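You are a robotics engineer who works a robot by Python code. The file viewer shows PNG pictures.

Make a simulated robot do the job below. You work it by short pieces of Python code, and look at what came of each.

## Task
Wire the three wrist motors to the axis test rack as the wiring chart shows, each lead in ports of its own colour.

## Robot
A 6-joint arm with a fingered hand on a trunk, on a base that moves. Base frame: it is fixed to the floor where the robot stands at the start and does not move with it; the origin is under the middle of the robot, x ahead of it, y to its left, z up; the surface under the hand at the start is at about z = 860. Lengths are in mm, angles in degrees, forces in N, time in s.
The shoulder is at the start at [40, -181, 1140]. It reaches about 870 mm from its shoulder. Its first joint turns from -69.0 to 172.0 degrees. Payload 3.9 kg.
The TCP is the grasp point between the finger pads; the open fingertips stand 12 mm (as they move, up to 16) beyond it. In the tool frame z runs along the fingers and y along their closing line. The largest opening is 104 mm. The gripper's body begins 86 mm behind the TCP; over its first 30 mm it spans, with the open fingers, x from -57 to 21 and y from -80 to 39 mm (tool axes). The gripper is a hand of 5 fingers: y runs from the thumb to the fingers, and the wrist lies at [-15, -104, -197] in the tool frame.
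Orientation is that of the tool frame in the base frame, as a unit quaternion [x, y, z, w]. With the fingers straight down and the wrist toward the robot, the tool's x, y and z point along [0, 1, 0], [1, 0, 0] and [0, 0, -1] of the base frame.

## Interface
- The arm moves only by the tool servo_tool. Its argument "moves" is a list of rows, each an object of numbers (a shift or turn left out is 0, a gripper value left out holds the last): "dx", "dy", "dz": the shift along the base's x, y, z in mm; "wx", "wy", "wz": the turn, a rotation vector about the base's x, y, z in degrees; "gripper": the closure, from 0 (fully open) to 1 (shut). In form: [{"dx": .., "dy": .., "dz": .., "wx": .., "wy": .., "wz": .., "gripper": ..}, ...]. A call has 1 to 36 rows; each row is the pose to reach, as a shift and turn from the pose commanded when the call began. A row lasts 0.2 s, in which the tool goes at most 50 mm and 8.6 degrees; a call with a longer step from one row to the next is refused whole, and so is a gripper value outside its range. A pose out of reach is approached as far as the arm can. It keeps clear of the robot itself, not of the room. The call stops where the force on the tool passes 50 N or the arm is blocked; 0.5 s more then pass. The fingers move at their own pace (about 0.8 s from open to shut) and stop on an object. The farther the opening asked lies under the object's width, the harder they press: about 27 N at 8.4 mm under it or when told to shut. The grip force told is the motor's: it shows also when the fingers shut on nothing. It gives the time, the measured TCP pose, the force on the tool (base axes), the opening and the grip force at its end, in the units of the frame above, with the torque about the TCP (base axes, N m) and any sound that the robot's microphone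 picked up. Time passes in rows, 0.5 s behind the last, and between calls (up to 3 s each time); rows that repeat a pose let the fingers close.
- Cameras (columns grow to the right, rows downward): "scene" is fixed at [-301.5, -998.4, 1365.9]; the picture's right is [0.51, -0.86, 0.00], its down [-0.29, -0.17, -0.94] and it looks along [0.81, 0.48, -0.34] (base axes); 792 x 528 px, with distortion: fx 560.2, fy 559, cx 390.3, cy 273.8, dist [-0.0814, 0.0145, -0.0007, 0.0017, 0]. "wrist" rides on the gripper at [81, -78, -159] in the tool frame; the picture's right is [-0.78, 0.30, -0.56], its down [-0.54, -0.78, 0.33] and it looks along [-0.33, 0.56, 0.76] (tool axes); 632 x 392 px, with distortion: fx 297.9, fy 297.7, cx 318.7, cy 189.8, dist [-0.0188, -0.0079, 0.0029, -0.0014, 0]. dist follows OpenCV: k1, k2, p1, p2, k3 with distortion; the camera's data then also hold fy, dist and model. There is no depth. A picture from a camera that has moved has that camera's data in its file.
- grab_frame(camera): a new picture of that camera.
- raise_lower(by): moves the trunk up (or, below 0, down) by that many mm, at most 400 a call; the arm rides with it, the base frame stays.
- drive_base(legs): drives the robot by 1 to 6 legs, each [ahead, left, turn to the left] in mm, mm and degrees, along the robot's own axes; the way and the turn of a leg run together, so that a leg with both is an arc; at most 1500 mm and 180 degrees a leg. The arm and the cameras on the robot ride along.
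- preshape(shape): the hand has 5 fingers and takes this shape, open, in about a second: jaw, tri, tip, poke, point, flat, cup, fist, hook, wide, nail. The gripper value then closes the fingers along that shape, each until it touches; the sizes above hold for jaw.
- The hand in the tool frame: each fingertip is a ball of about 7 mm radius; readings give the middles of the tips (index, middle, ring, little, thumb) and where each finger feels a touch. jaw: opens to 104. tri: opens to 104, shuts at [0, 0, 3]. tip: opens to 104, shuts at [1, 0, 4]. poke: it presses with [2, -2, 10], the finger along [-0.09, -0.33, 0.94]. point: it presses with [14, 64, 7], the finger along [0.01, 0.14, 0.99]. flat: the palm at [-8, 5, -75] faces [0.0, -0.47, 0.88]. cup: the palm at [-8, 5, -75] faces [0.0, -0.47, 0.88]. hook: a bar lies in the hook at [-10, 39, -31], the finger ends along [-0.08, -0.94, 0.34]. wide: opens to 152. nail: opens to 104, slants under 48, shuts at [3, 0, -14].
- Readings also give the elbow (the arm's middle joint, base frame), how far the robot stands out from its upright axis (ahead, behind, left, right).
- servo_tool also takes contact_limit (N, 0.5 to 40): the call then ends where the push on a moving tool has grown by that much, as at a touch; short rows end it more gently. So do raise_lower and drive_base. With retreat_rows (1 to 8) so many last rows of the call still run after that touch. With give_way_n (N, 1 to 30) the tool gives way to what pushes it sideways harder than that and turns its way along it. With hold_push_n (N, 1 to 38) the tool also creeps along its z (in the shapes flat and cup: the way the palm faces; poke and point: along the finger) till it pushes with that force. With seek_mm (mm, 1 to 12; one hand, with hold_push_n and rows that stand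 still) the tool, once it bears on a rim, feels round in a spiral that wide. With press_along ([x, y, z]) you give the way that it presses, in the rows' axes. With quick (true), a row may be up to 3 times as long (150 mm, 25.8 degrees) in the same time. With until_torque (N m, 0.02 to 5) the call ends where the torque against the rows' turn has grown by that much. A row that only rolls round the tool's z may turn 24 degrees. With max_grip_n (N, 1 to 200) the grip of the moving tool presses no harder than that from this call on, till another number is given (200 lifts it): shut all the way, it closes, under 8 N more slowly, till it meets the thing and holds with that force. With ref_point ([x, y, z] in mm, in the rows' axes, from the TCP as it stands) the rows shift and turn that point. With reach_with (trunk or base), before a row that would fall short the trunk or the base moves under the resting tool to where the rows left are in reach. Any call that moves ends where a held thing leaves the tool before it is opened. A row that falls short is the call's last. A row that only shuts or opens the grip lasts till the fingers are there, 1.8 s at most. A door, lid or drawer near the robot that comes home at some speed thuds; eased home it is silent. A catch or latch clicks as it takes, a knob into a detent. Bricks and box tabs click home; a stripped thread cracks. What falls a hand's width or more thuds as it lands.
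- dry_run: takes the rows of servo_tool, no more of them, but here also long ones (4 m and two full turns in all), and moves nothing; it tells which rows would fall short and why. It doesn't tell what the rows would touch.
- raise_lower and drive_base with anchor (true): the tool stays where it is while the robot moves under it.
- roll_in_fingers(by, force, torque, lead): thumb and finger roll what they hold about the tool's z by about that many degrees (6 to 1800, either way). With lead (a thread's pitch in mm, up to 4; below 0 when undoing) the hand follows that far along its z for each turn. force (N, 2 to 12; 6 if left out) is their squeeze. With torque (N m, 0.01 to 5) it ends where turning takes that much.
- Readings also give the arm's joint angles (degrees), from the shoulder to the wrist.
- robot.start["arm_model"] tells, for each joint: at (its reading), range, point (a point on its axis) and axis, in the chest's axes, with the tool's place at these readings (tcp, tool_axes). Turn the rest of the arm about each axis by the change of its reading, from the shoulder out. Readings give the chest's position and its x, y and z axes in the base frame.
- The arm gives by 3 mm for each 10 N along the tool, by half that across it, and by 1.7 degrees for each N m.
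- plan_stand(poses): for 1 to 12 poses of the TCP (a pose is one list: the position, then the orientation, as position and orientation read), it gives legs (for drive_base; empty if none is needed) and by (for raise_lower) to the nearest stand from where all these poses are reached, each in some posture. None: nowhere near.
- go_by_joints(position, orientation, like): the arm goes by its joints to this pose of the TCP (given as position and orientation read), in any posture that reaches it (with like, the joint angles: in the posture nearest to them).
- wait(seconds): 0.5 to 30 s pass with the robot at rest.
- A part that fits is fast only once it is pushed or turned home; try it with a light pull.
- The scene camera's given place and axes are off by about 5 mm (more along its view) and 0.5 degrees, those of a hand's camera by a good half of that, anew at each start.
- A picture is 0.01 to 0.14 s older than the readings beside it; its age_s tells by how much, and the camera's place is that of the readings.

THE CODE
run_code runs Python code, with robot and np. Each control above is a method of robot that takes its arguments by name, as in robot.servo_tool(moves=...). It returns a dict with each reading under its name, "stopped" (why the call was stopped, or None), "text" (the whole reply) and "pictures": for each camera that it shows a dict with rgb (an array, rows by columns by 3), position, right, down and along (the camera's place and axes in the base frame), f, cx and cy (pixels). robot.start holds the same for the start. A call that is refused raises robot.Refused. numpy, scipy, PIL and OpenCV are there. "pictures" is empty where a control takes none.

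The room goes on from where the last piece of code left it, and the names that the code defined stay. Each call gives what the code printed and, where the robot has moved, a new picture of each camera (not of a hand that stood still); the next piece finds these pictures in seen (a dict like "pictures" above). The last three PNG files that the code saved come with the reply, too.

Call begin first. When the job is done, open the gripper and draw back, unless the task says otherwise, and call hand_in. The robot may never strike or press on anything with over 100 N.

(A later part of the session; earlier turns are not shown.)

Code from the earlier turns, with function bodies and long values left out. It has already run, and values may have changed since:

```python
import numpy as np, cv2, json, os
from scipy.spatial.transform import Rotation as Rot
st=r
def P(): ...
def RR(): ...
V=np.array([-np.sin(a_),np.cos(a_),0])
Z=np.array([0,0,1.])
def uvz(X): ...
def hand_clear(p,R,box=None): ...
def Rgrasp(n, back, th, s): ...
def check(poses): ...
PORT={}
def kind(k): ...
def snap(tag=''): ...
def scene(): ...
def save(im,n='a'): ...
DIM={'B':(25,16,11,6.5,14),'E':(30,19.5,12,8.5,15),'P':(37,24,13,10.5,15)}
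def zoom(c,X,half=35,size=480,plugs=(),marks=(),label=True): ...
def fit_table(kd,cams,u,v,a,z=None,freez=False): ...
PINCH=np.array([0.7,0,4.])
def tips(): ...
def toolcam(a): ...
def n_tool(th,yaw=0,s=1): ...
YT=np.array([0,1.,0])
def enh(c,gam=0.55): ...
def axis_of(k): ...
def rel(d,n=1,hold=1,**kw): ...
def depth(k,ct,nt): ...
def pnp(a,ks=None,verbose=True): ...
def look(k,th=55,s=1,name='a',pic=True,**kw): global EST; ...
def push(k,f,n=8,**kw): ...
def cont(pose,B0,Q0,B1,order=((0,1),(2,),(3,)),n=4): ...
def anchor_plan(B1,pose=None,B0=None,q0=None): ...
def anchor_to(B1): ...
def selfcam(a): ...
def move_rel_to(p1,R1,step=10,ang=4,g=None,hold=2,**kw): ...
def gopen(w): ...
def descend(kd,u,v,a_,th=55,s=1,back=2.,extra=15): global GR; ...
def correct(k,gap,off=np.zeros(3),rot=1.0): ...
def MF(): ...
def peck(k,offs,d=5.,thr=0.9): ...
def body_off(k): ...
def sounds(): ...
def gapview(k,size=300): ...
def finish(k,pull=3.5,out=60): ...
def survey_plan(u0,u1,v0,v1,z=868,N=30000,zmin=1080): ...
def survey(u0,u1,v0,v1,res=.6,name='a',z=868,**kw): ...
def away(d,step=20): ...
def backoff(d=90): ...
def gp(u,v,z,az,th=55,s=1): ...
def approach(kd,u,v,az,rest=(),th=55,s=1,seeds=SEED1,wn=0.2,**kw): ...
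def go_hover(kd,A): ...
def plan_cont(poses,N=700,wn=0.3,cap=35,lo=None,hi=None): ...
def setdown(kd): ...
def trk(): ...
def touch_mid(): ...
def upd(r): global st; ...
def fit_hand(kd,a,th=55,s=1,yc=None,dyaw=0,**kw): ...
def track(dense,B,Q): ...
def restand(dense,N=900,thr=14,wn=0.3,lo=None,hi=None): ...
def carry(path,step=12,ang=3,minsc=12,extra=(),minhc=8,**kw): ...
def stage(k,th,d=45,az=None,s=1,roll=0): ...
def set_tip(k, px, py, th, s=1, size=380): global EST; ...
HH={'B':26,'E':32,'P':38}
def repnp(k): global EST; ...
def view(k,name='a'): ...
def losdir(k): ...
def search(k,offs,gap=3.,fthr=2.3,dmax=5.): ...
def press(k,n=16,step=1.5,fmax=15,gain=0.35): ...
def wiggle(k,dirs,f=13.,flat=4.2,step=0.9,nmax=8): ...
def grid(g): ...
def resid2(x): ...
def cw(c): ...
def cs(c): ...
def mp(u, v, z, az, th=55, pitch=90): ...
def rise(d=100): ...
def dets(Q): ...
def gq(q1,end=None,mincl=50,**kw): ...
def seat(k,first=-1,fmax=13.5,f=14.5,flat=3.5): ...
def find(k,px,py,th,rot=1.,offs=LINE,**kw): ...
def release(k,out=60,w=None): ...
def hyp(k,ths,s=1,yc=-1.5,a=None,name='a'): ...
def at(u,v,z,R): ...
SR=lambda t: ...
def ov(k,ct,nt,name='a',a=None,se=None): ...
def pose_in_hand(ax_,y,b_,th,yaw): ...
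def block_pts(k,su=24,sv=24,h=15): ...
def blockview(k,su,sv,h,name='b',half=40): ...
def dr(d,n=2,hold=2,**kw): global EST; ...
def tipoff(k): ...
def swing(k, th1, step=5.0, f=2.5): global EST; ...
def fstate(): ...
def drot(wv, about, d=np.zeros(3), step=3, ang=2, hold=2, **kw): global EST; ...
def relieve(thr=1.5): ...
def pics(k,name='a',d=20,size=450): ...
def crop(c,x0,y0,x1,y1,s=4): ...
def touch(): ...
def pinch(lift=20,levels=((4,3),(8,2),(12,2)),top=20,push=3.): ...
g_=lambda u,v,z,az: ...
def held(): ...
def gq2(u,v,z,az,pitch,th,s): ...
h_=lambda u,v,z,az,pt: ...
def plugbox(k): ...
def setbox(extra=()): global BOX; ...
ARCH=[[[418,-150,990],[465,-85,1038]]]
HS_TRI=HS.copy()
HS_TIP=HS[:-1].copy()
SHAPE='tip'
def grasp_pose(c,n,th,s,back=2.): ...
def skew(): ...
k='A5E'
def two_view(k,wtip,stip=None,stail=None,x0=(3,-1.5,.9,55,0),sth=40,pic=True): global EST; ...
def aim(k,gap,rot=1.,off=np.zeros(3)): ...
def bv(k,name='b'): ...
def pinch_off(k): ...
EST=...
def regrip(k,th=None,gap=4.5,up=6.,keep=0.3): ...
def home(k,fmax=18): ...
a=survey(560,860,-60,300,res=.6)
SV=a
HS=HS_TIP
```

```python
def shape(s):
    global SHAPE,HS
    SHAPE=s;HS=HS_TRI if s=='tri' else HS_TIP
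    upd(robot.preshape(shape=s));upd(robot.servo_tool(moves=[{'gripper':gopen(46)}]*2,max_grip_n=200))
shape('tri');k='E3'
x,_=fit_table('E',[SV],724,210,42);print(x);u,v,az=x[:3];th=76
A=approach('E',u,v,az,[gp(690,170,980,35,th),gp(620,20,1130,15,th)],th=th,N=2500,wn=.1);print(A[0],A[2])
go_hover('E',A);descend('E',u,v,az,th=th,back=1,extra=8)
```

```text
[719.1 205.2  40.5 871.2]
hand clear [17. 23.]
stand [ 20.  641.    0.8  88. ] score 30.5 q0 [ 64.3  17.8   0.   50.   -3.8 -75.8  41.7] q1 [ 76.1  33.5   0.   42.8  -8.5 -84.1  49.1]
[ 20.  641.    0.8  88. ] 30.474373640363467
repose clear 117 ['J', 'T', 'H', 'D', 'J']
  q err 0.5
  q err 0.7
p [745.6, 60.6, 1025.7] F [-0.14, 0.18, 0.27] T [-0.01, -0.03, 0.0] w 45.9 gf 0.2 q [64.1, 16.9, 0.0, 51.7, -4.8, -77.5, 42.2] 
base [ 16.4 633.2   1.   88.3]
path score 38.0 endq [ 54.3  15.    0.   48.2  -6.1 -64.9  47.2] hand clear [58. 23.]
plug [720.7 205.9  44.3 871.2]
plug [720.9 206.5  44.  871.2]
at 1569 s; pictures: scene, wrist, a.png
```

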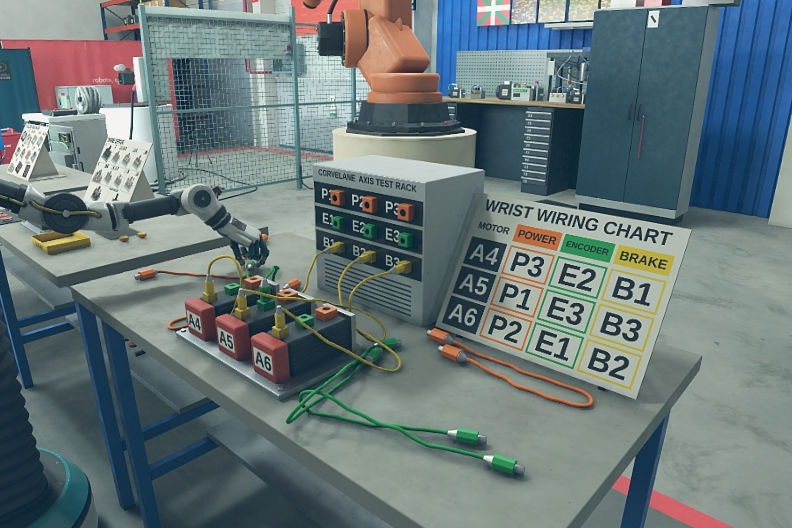

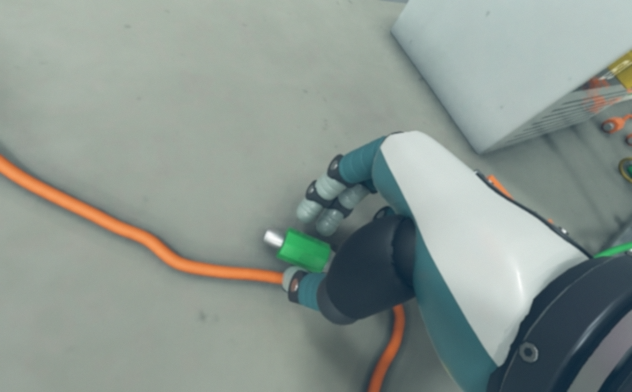

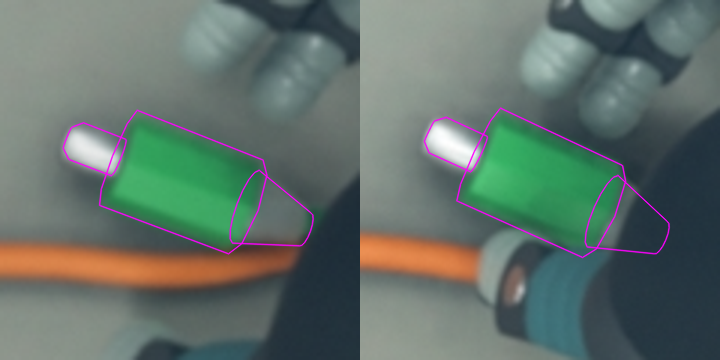

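```python
Y=RR()[:,1]
rel(Y*8.5,3,hold=1,g=gopen(36.5))
rel(-14*Z,14,contact_limit=3);print(uvz(tips()[[0,1,4]])[:,2],touch(),st['force'])
rel(1.5*Z,1,hold=0);rel(-Y*12,6,hold=1,contact_limit=4);print(MF(),st['stopped']);rel(Y*3.5+5*Z,2,hold=2)
a=snap();c=selfcam(a);x,(cc,n)=fit_table('E',[c],720.9,206.5,44);print(x)
GR.update(c=cc,n=n,tiles=[0,zoom(c,cc,40,360,[('E',cc,n)])]);save(zoom(c,cc,50,450,[('E',cc,n)]))
```

```text
[876.6 871.1 875.7] [] [-1.6, 0.6, 0.5]
[-0.9 -0.6  1. ] None
[720.3 206.3  46.1 871.2]
at 1575 s; pictures: scene, wrist, a.png
```

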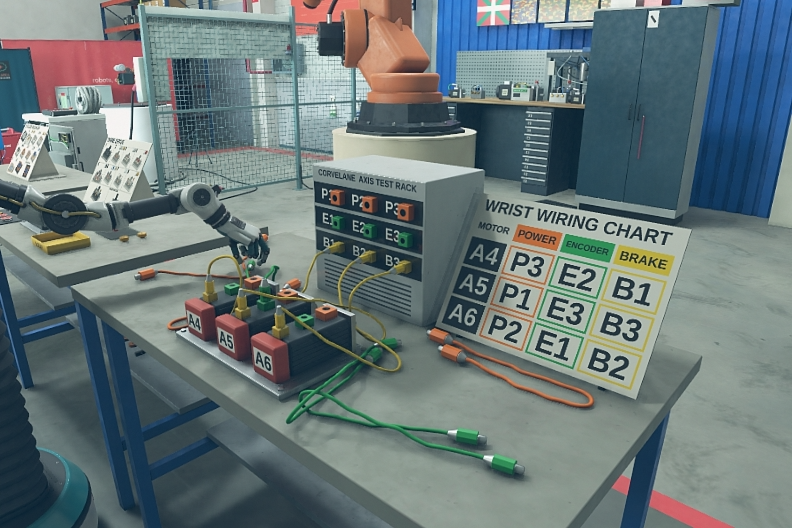

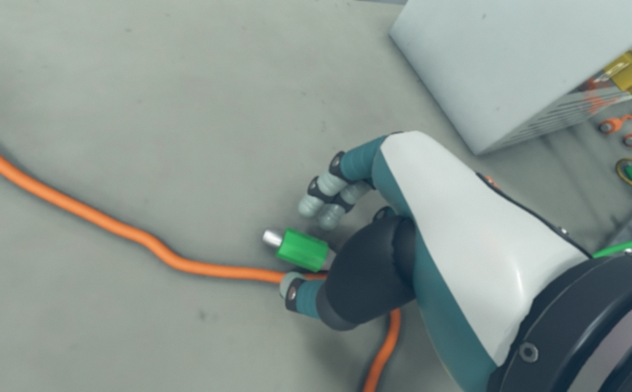

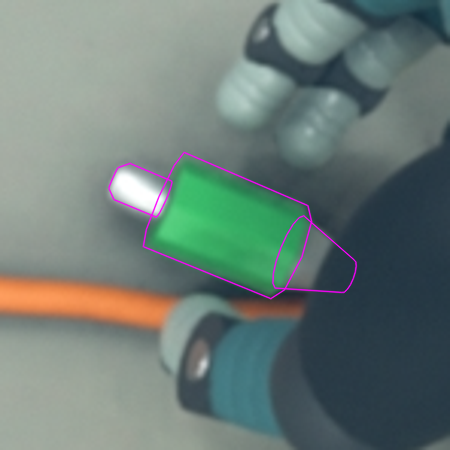

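```python
dz=875.8-tips()[4,2];rel(dz*Z,2,hold=0,contact_limit=3);rel(Y*22,10,hold=1,contact_limit=4);print(MF(),st['stopped'],uvz(tips()[[0,1,4]])[:,2])
rel(-Y*7+4*Z,2,hold=2,g=gopen(30))
a=snap();c=selfcam(a);c0=uvz(cc+Y*12);x,(cc,n)=fit_table('E',[c],c0[0],c0[1],44);print(x)
GR.update(c=cc,n=n,tiles=[0,zoom(c,cc,40,360,[('E',cc,n)])]);save(zoom(c,cc,50,450,[('E',cc,n)]))
```

```text
[-0.5 -0.1 -0.6] None [877.2 871.8 875.5]
[732.8 196.4  61.6 871.2]
at 1580 s; pictures: scene, wrist, a.png
```

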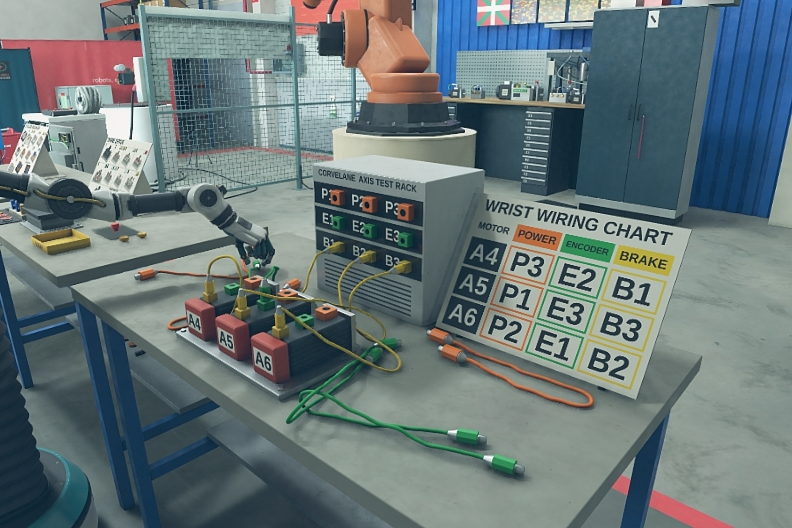

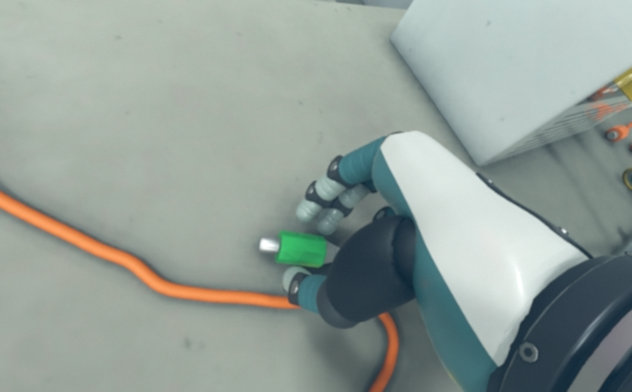

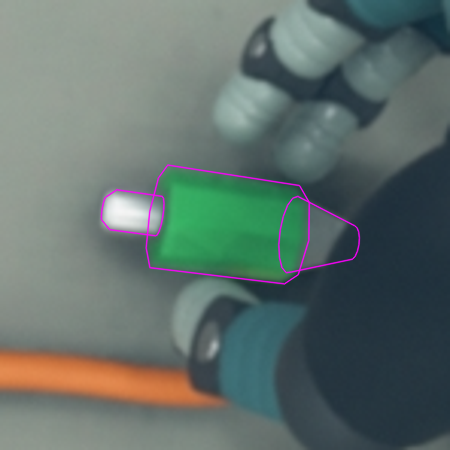

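```python
p,R=grasp_pose(cc,n,76,1,1);sc,hc=check([(p+7*Z,R),(p,R),(p+30*Z,R)]);assert sc>8
pinch(top=13,push=0)
```

```text
path score -99.0 endq [0. 0. 0. 0. 0. 0. 0.] hand clear [17. 23.]
Traceback (most recent call last):
  File "code185", line 2, in <module>
    p,R=grasp_pose(cc,n,76,1,1);sc,hc=check([(p+7*Z,R),(p,R),(p+30*Z,R)]);assert sc>8
                                                                                 ^^^^
AssertionError
at 1580 s; pictures: none, as the robot has not moved
```

```python
rel(60*Z,4);rel(70*Z,4)
u,v,az=x[:3]
A=approach('E',u,v,az,[gp(690,160,980,45,th)],th=th,N=2500,wn=.3);print(A[0],A[2])
go_hover('E',A);descend('E',u,v,az,th=th,back=1,extra=9)
pinch(top=13,push=0)
```

```text
hand clear [17. 23.]
stand [ 16.6 516.2  24.6 195. ] score 45.0 q0 [ 23.   46.2   0.   77.8  26.2 -68.9  49.7] q1 [  9.4  49.    0.   84.2  18.8 -69.5  74. ]
[ 16.6 516.2  24.6 195. ] 44.99077892327095
repose clear 130 ['J', 'D', 'T', 'H', 'J']
  q err 0.6
  q err 0.5
p [755.2, 49.1, 1025.2] F [-0.15, 0.26, 0.14] T [0.0, 0.0, -0.04] w 28.4 gf 0.1 q [22.1, 46.4, 0.0, 80.1, 25.9, -70.0, 50.9] 
base [ 17.7 515.5  24.2 195.5]
path score 45.9 endq [ 19.3  37.    0.   68.4  18.2 -55.7  49.4] hand clear [58. 23.]
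plug [732.6 195.9  61.1 871.2]
plug [732.9 197.1  59.9 871.2]
touch z [872.8 868.5 872.2] ['touch: [-, [-13.5, 19.9, 11.9], -, -, -]'] [-0.3, -0.6, 1.4]
4 15.6 3.7 876.6 [[7.5, 16.0, 3.7], [-9.6, 15.7, 4.3], [0.7, -15.4, 3.2]]
8 14.9 7.8 876.5 [[8.9, 14.4, 3.9], [-9.4, 14.8, 4.0], [0.7, -15.4, 3.2]]
12 14.3 12.6 876.6 [[8.9, 14.4, 3.9], [-7.5, 14.8, 3.6], [0.0, -13.9, 2.5]]
12.5 13.6 12.6 879.0 [[8.9, 14.4, 3.9], [-7.5, 14.8, 3.6], [1.4, -13.9, 2.7]]
13 13.6 13.2 879.1 [[8.9, 14.4, 3.9], [-7.5, 14.8, 3.6], [1.4, -14.9, 2.4]]
[[8.9, 14.4, 3.9], [-7.5, 14.8, 3.6], [1.4, -14.9, 2.4]]
p [755.6, 49.2, 899.3] F [-0.32, 0.49, -0.07] T [-0.01, 0.02, 0.03] w 13.5 gf 12.8 q [21.8, 36.6, 0.0, 62.2, 17.6, -52.5, 48.3] 
   > touch: [[8.1, 9.8, 5.1], [-7.9, 10.2, 4.1], -, -, [0.4, -8.7, 3.3]]
in hand [ 0.  -2.1  1.1 75.8  4.2]
['touch: [[9.0, 10.7, 5.0], [-8.3, 10.0, 3.7], -, -, [1.6, -9.4, 2.9]]'] 13.5 12.7
at 1620 s; pictures: scene, wrist, a.png
```

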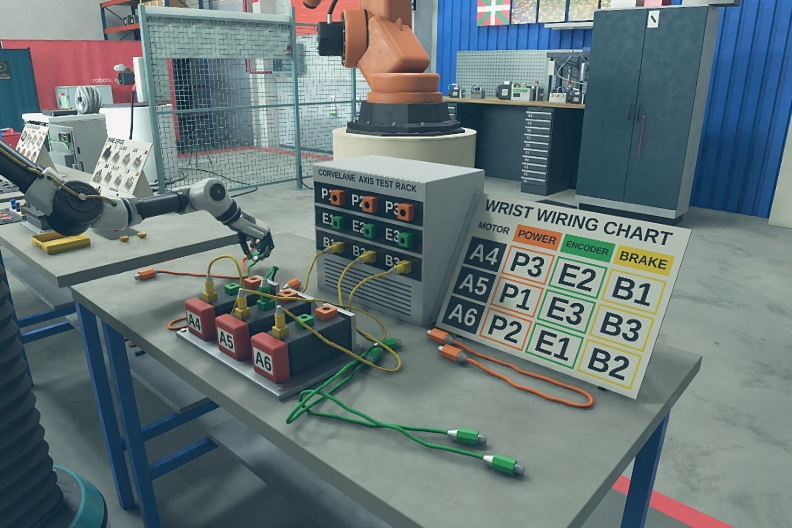

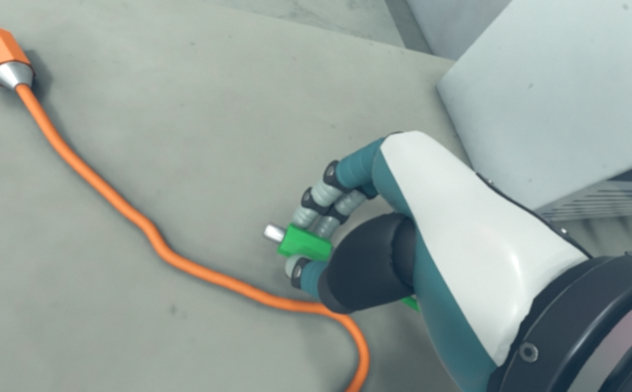

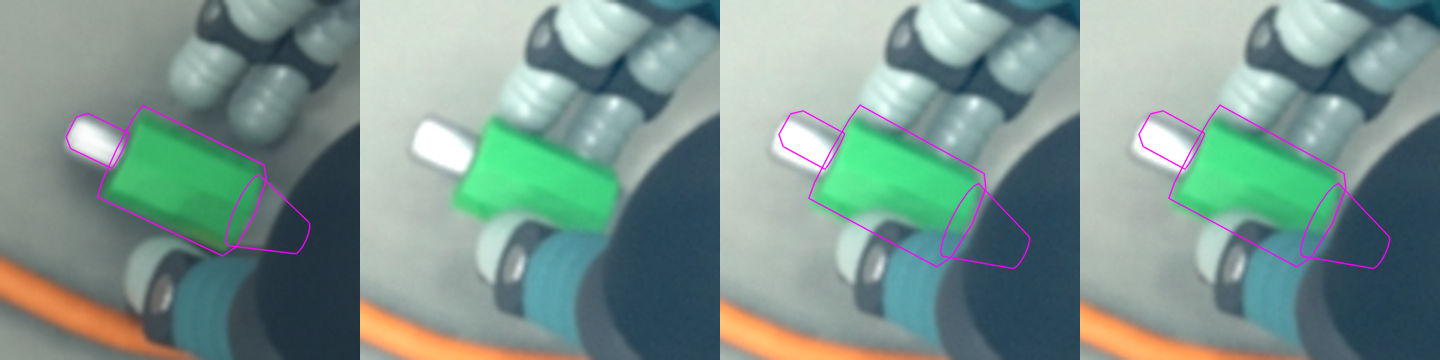

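```python
t0=st['time'] if 'time' in st else 0
ok=carry([gp(690,150,990,45,th),gp(630,10,1110,20,th),gp(620,-170,1130,0,th),gp(630,-320,1100,0,th),stage(k,th,28)],extra=[stage(k,th+3,-22)],minsc=12,thr=20,minhc=3);print(ok,MF(),touch())
look(k,th=78,pic=False);hyp(k,(76,84,92),yc=None)
```

```text
restand [-62.6 316.9  11.7 195. ] covers 11 / 18 score 22.2
anchor score 25.7 1 ((2,), (3,), (0, 1)) [ 53.8   2.7   0.   39.5 -23.6 -62.8  64.8]
base [-68.3 316.3  11.6 196.2] drift [ 0.9 -1.9 -1. ] q [52.5, 2.7, 0.0, 42.3, -23.7, -64.1, 64.7] w 13.7
restand [ 11.5 164.   -7.1 195. ] covers 4 / 7 score 22.2
anchor score 11.8 3 ((0, 1), (2,), (3,)) [ 56.4  -3.8   0.   58.3 -38.1 -95.7  79.9]
base [ 13.4 165.5  -7.3 196.4] drift [-0.6  1.7  0.1] q [55.9, -4.6, 0.0, 59.9, -38.8, -96.7, 79.6] w 14.5
restand [ 20.  106.2  10.6 195. ] covers 3 / 3 score 20.1
anchor score 17.5 1 ((0, 1), (2,), (3,)) [ 42.3  25.3   0.   68.8 -17.1 -97.5  85.6]
base [ 23.7 108.1  10.7 195.7] drift [0.6 2.5 1. ] q [42.1, 24.8, 0.0, 70.3, -18.0, -98.8, 85.3] w 12.7
p [587.4, -454.3, 1051.9] F [-0.13, -0.31, -0.62] T [-0.02, -0.01, -0.01] w 12.7 gf 13.2 q [43.9, 24.1, 0.0, 61.9, -19.2, -92.4, 87.6] 
   > touch: [[7.1, 9.5, 5.7], [-7.5, 10.5, 3.3], -, -, [-0.3, -9.5, 3.6]]
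True [-0.1 -0.3 -0.6] ['touch: [[7.1, 9.5, 5.7], [-7.5, 10.5, 3.3], -, -, [-0.3, -9.5, 3.6]]']
pnp ['A6P'] shift uvz [-0.7 -1.   0.7] [-0.05, 0.19, 0.15] res 0.2
fit [ 0.2 -2.9  1.1 77.6  6.5] tip-port uvz [-32.3  -1.5   0.5] axis err [0.  1.4 6.4]
76 [ 0.3 -2.9  1.1 75.6  7.1]
84 [ 1.1 -2.8  1.  84.   3.1]
92 [-2.6 -3.   1.  92.  -0.6]
at 1662 s; pictures: scene, wrist, a.png
```

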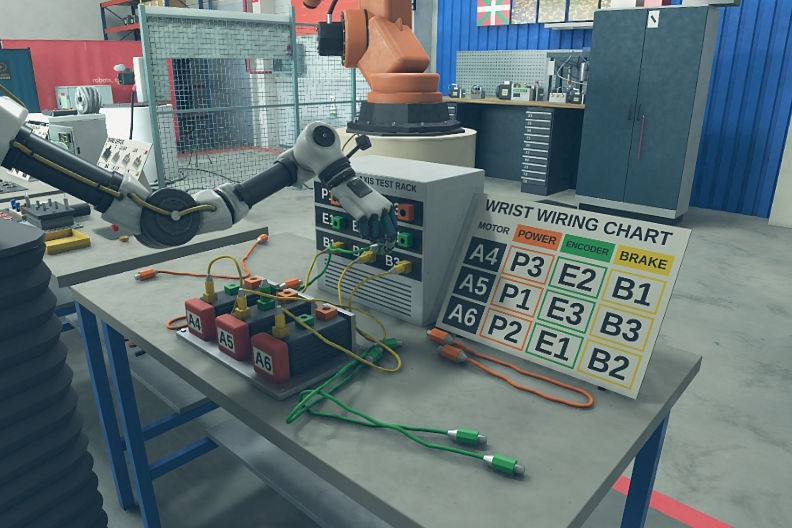

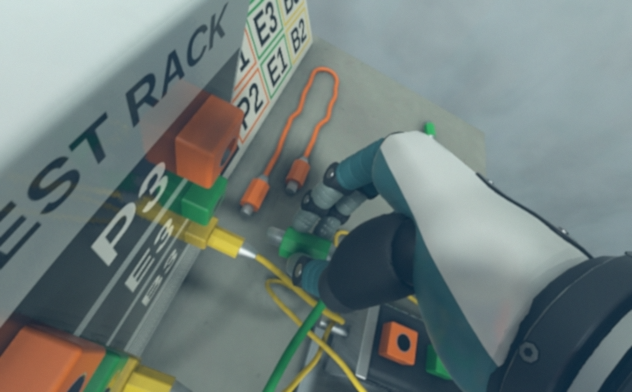

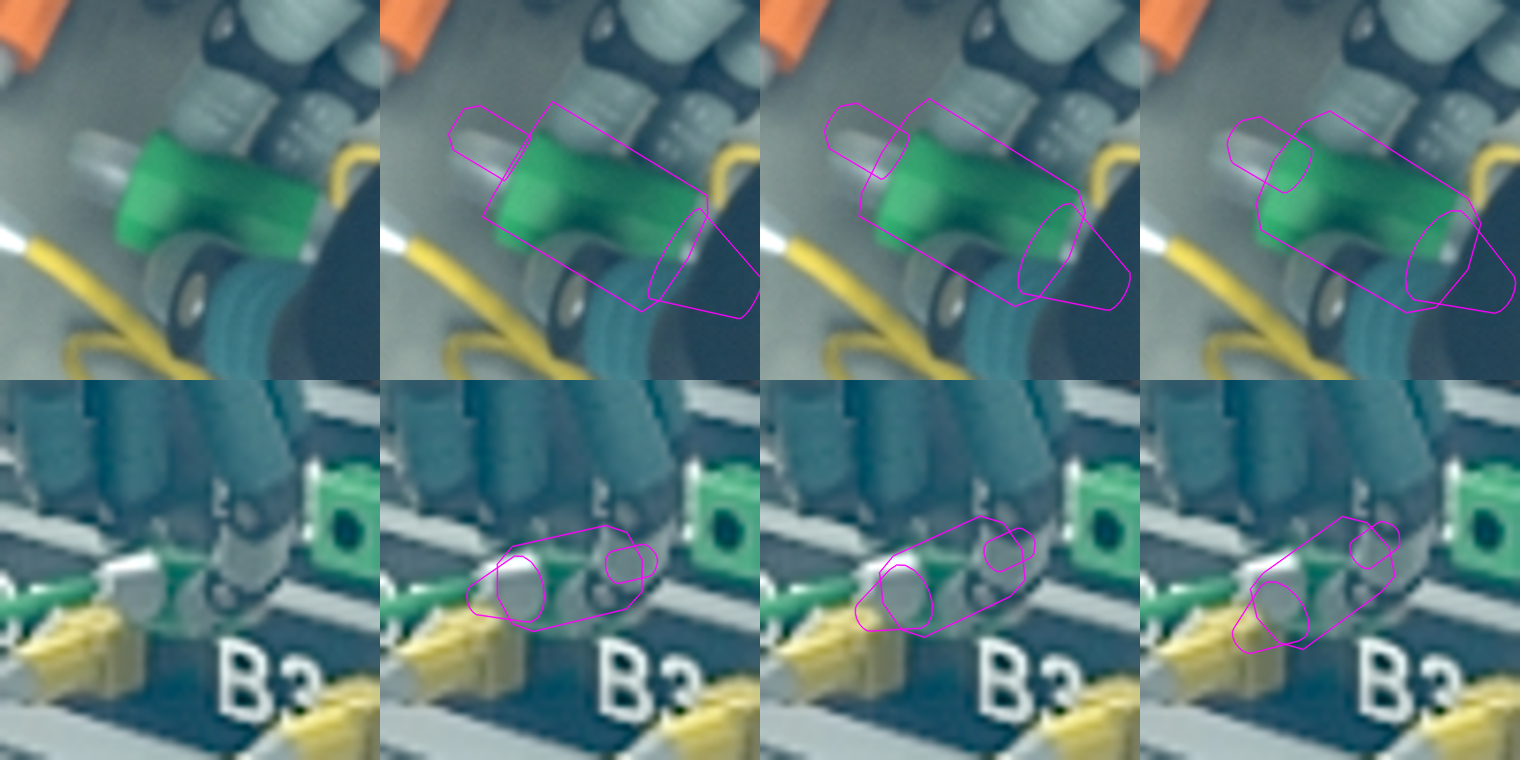

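```python
two_view(k,(74,147),None,(103,203),x0=(0,-1,.5,70,0),sth=5)
def fixpose(k,back=0):
    global EST
    if back: dr(-axis_of(k)*back,4,hold=2)
    a=snap();p,R,ob=pnp(a,ks=[j for j in PORT if (j[0]=='A')==(k[0]=='A')])
    if len(ob)>=2: print('vs dead reckoning',uvz(p+R@PINCH-EST[0]-EST[1]@PINCH));EST=(p,R)+EST[2:]
    else: print('no fix')
fixpose(k,40)
aim(k,25);aim(k,6);bv(k);print(MF(),touch())
```

```text
fit [-1.3 -1.   0.4 68.8 -0.1  0.  -0. ] res [-0.1 -0.  -0.   0.3 -0.5  0.  -0.1 -0.2 -0.   0.  -0.1]
pnp ['E2', 'E3', 'P3'] shift uvz [-2.8  0.3 -0.1] [-0.05, 0.08, 0.18] res 0.2
vs dead reckoning [-2.4 -1.  -0.2]
aim rot [-0.1 -7.1 -0.1] shift [51.3 -0.7  3. ]
aim rot [-0.  0.  0.] shift [19.  -0.2  0. ]
[ 0.   0.5 -0.3] ['touch: [[7.1, 7.9, 5.3], [-7.5, 10.1, 3.3], -, -, [0.2, -8.7, 4.1]]']
at 1668 s; pictures: scene, wrist, a.png, b.png
```

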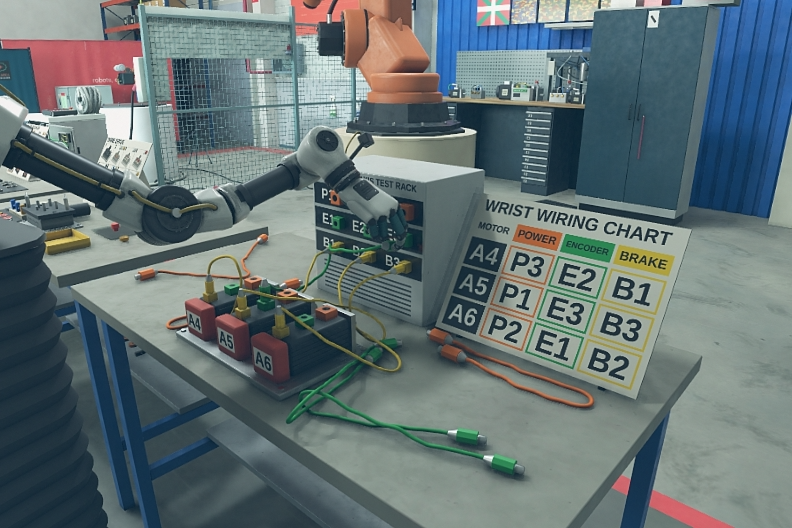

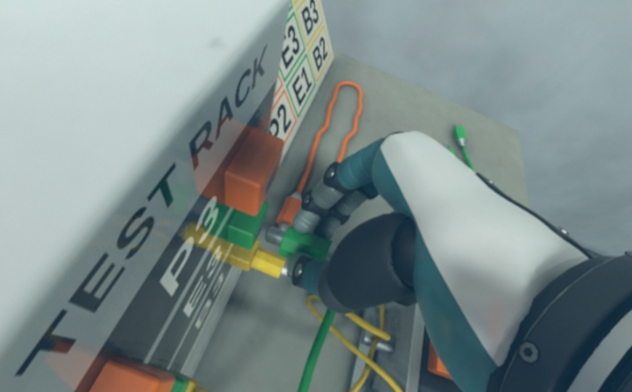

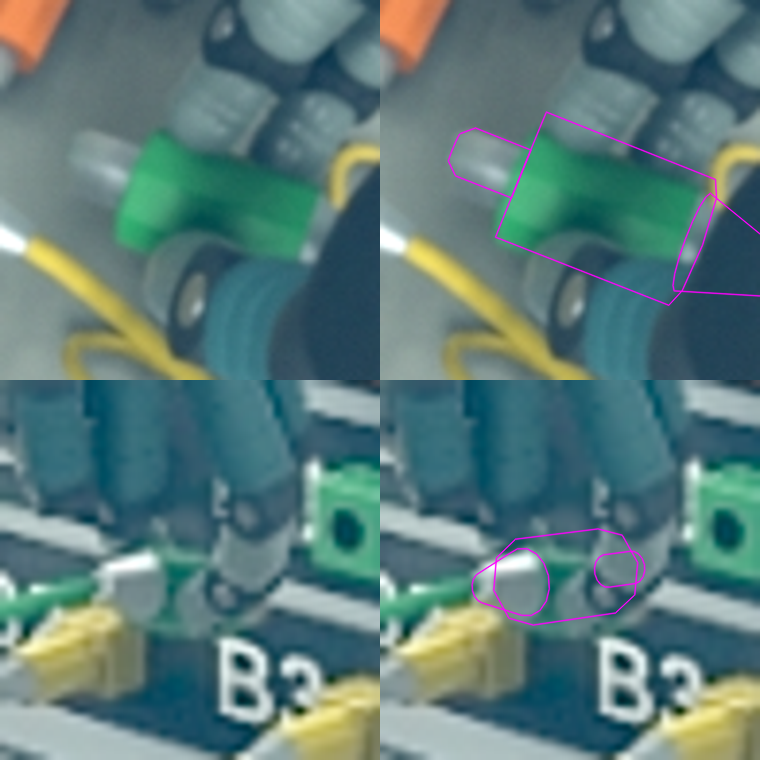

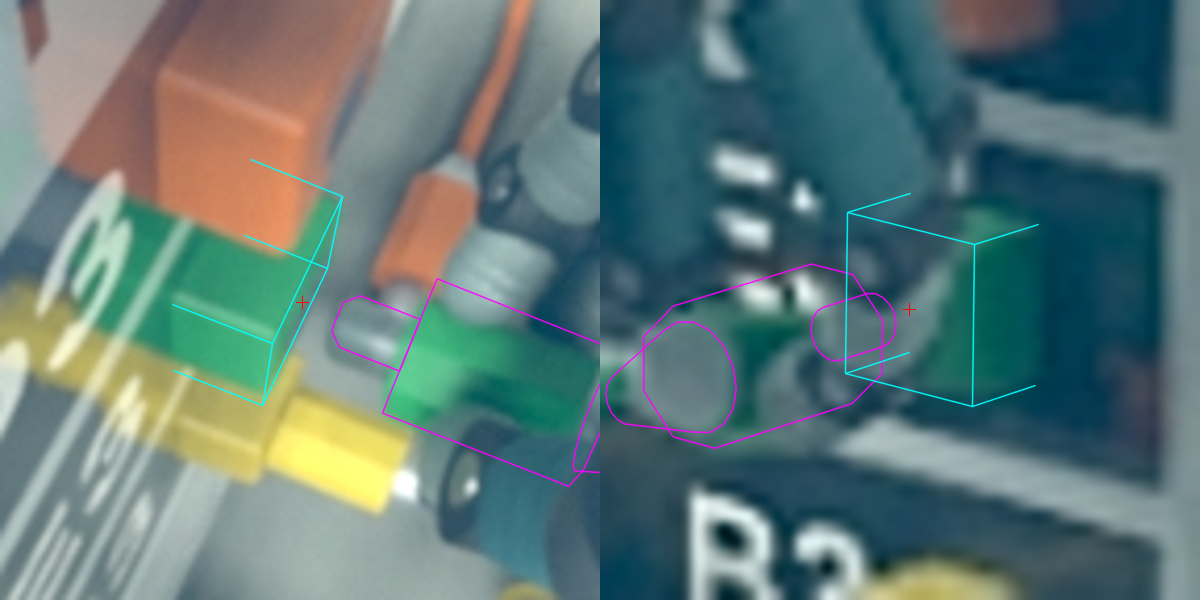

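```python
def probe(k,offs,f=7.5,gap0=6):
    global EST
    dr(axis_of(k)*(gap0-3),1,hold=0);p0=P()
    ok=search(k,offs);print(ok)
    if ok: press(k,10,step=1.4,fmax=f);print(touch())
    EST=(EST[0]+P()-p0,)+EST[1:];bv(k);return ok
probe(k,[(0,1.2),(1.8,1.2),(-1.8,1.2),(3.6,1.2),(-3.6,1.2)],f=5.5)
```

```text
off (0, 1.2) [3.4] lat [ 0.   0.  -0.4]
off (1.8, 1.2) [3.5] lat [ 0.   0.8 -0.3]
off (-1.8, 1.2) [3.3] lat [0.  0.1 0.7]
off (3.6, 1.2) [2.6] lat [ 0.   0.3 -0.3]
off (-3.6, 1.2) [3.5] lat [0.  0.3 0.1]
False
at 1680 s; pictures: scene, wrist, b.png
```

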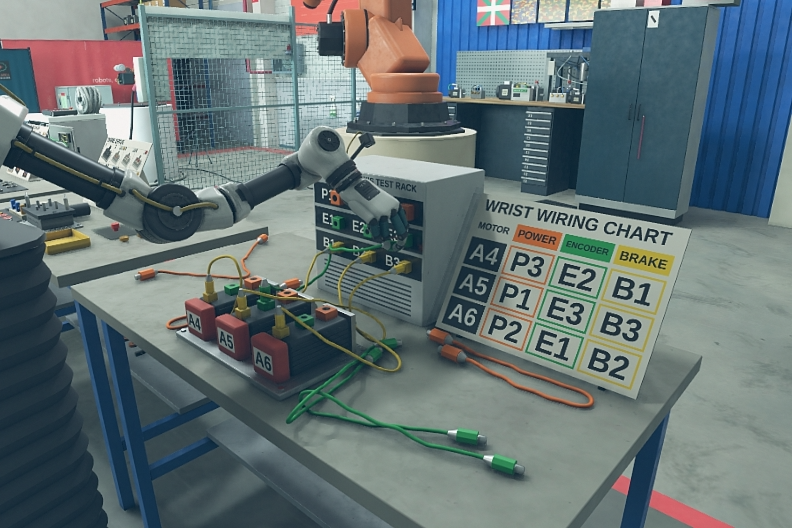

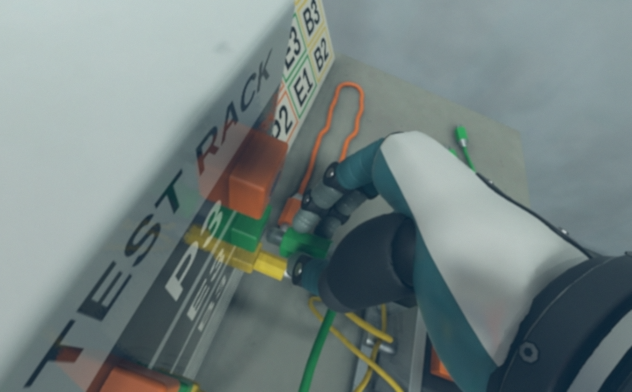

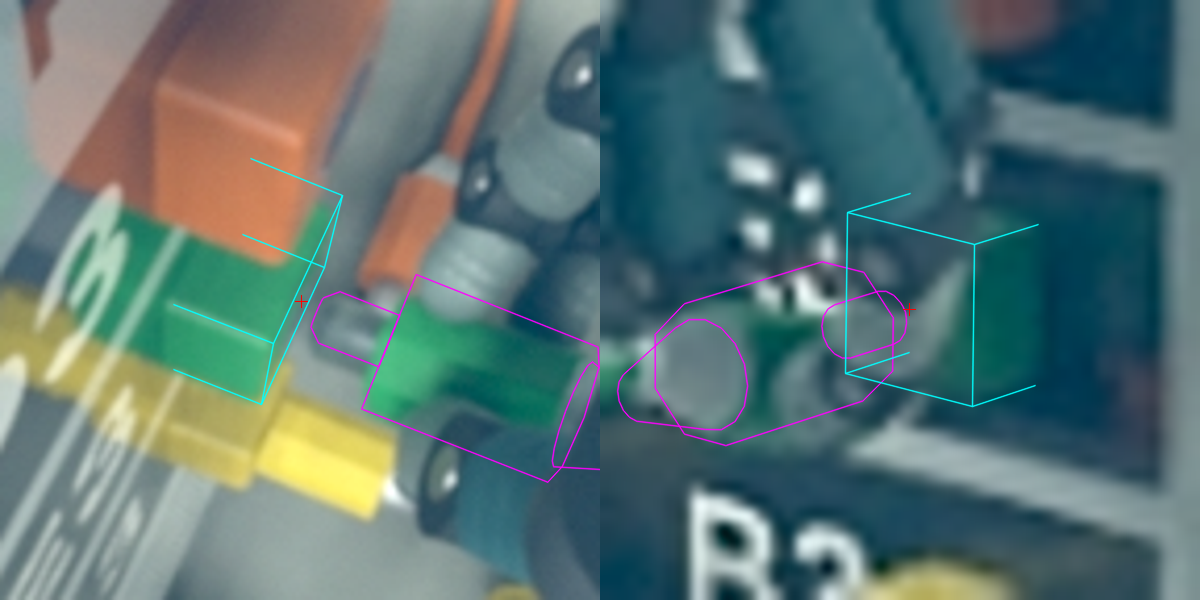

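```python
dr(-axis_of(k)*8,2,hold=1)
def cand(k,cs_,name='a'):
    a=snap();p,R=EST[:2];kd=kind(k);se=enh(scene(),.5);h=HH[kd];c=enh(toolcam(a),.6);ctr=PINCH+n_tool(55,0,1)*5
    tl=[np.vstack([zoom(c,ctr,h,380),zoom(se,p+R@PINCH,h+16,380)])]
    for x in cs_:
        ct,nt=pose_in_hand(*x);tl.append(np.vstack([zoom(c,ctr,h,380,[(kd,ct,nt,YT)]),zoom(se,p+R@PINCH,h+16,380,[(kd,p+R@ct,R@nt,R[:,1])])]))
    save(np.hstack(tl),name)
cand(k,[(0.5,-1,-1,50,5),(0,-1,-1,58,2),(-1,-1,-1,66,-1)]);print(touch(),*skew())
```

```text
['touch: [[6.7, 7.7, 6.2], [-8.0, 11.8, 3.6], -, -, [0.6, -7.9, 4.1]]'] [[8.4, 12.2, 2.9], [-8.7, 14.8, 3.6], [2.6, -12.6, 3.2]]
at 1681 s; pictures: scene, wrist, a.png
```

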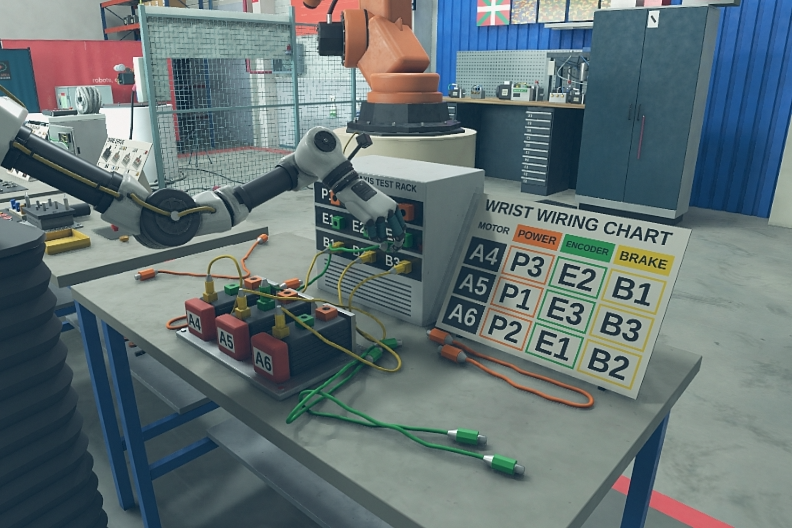

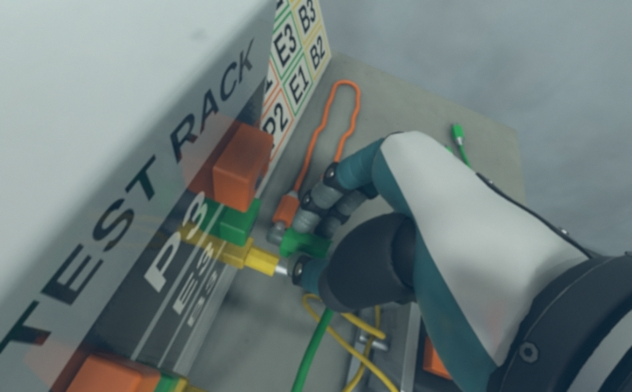

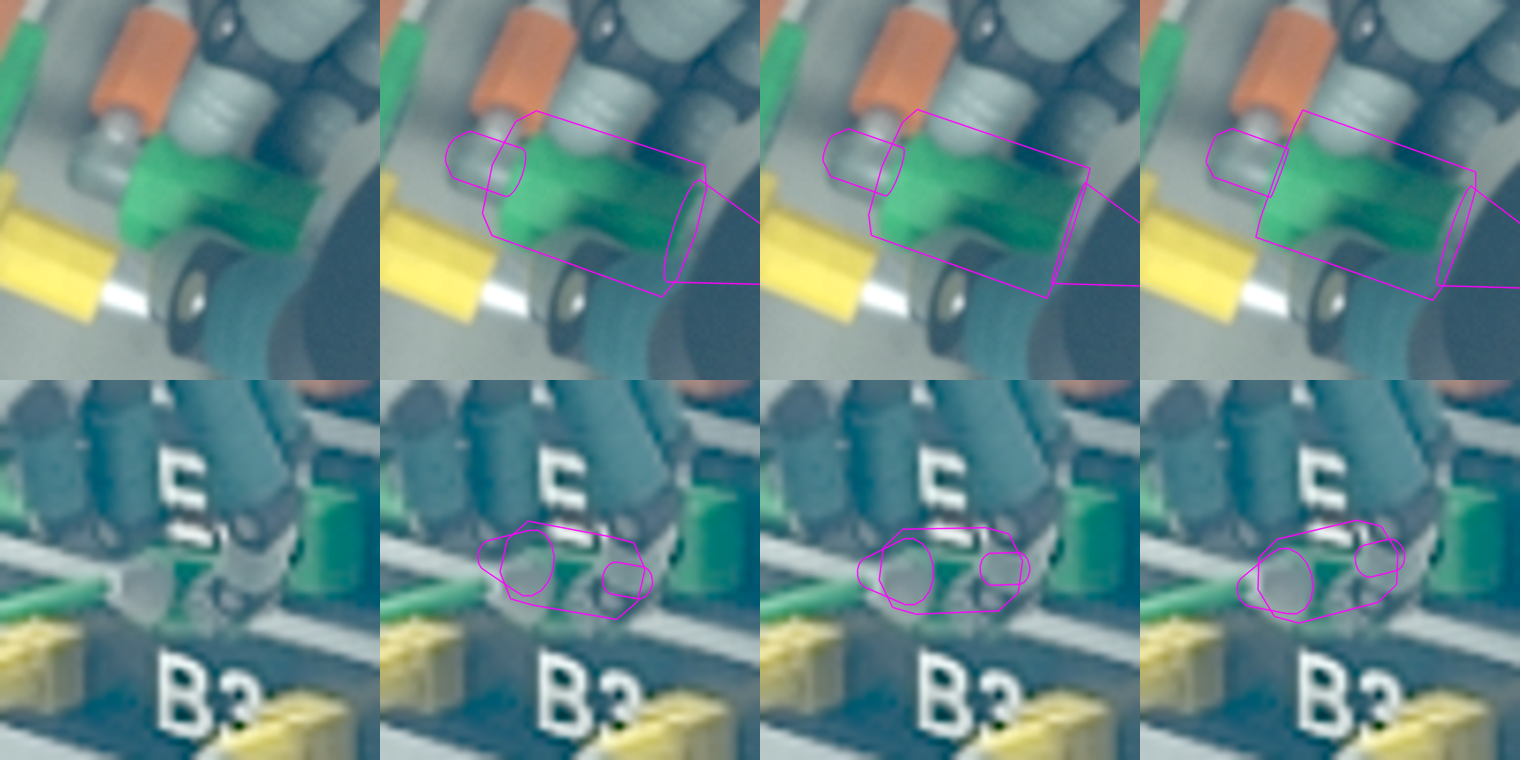

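```python
cand(k,[(0.5,-1.5,3,56,5),(0.5,-1.5,4,62,3),(0,-1.5,5,68,0)]);print(touch(),*skew(),st['grasp_force'],st['grip_width'])
```

```text
['touch: [[6.7, 7.7, 6.2], [-8.0, 11.8, 3.6], -, -, [0.6, -7.9, 4.1]]'] [[8.4, 12.2, 2.9], [-8.7, 14.8, 3.6], [2.6, -12.6, 3.2]] 12.9 13.1
at 1681 s; pictures: a.png
```

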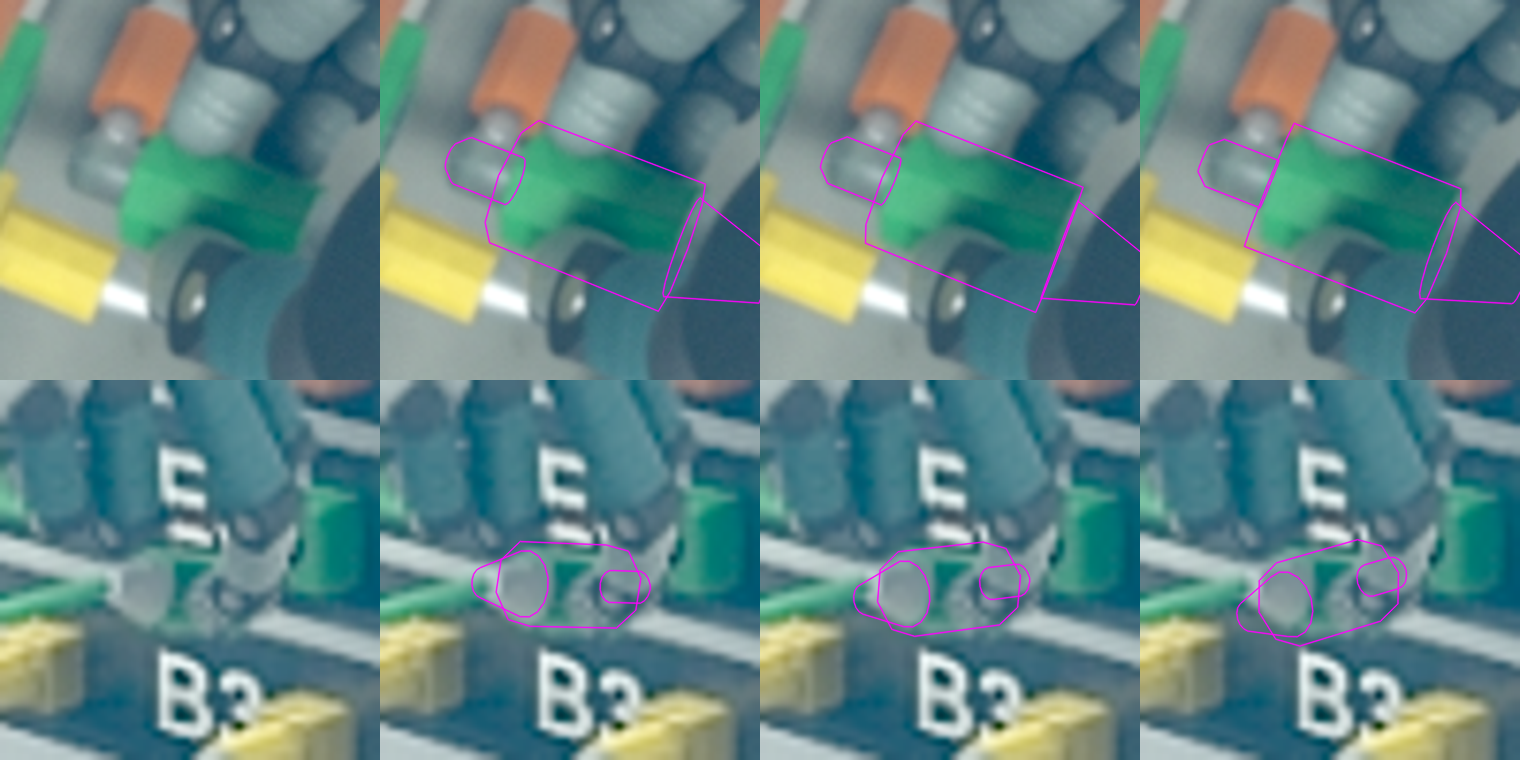

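```python
EST=EST[:2]+pose_in_hand(-0.3,-1.5,4.5,60,3)
aim(k,4)
probe(k,[(0,0),(1.8,0),(-1.8,0),(3.6,0),(-3.6,0)],f=5.5,gap0=4)
```

```text
aim rot [-0.1 -8.8  3.2] shift [7.  0.4 8.6]
off (0, 0) [1.9, 4.8] lat [0.  0.9 0.7]
off (1.8, 0) [1.7, 1.6, 1.4, 2.5] lat [0.  1.9 1.1]
True
0.2:4.1(2.2,0.6) 0.6:5.2(1.5,1.8) 0.9:6.7(1.2,0.8)
['touch: [[7.1, 8.0, 6.1], [-9.8, 11.0, 3.1], -, -, [-1.9, -7.4, 2.8]]']
at 1693 s; pictures: scene, wrist, b.png
```

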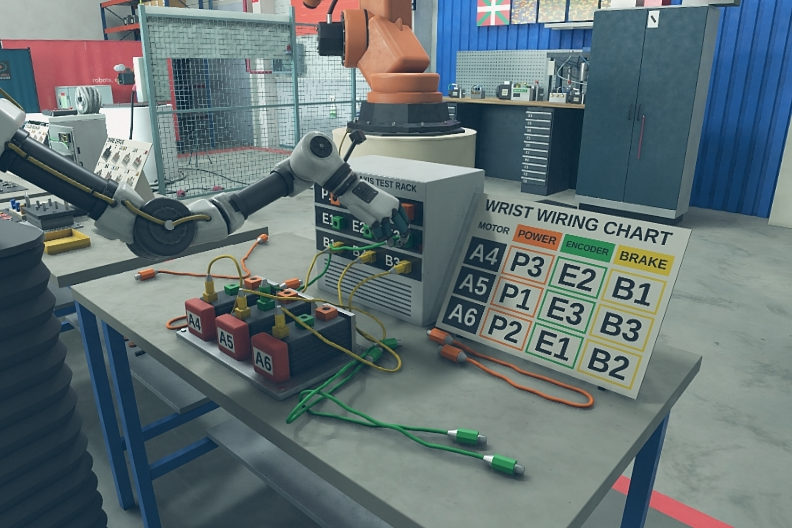

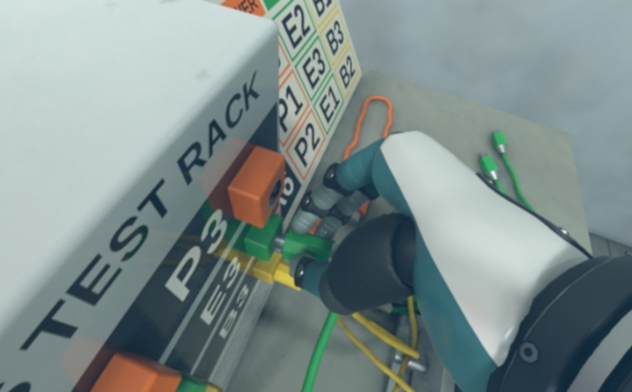

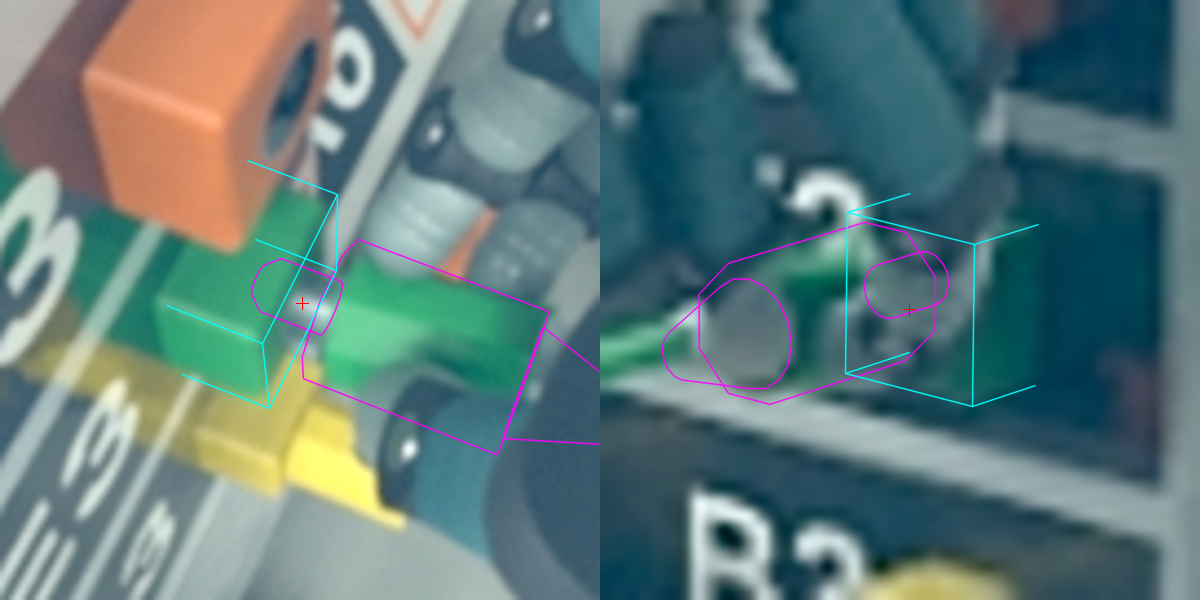

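```python
p0=P();upd(robot.servo_tool(moves=[{'gripper':1}],max_grip_n=17))
ok=wiggle(k,[V,Z,-Z],f=7,flat=1.5,nmax=5);print(ok,touch());EST=(EST[0]+P()-p0,)+EST[1:];bv(k)
```

```text
[-0.  1.  0.] 1.0:6.3(1.3,0.4) 1.1:6.3(0.7,0.3) 1.9:6.1(-0.0,-0.1) -0.0:6.8(-1.4,-0.2) 0.1:7.0(-2.1,-0.3)
[0. 0. 1.] 0.2:7.3(-1.6,2.4)
[ 0.  0. -1.] 0.1:5.8(0.8,-2.1) 0.2:6.7(-0.5,-1.9) 0.2:7.4(-2.4,-0.3)
False ['touch: [[7.5, 8.1, 5.2], [-7.8, 10.2, 3.4], -, -, [-1.2, -7.9, 2.7]]']
at 1700 s; pictures: scene, wrist, b.png
```

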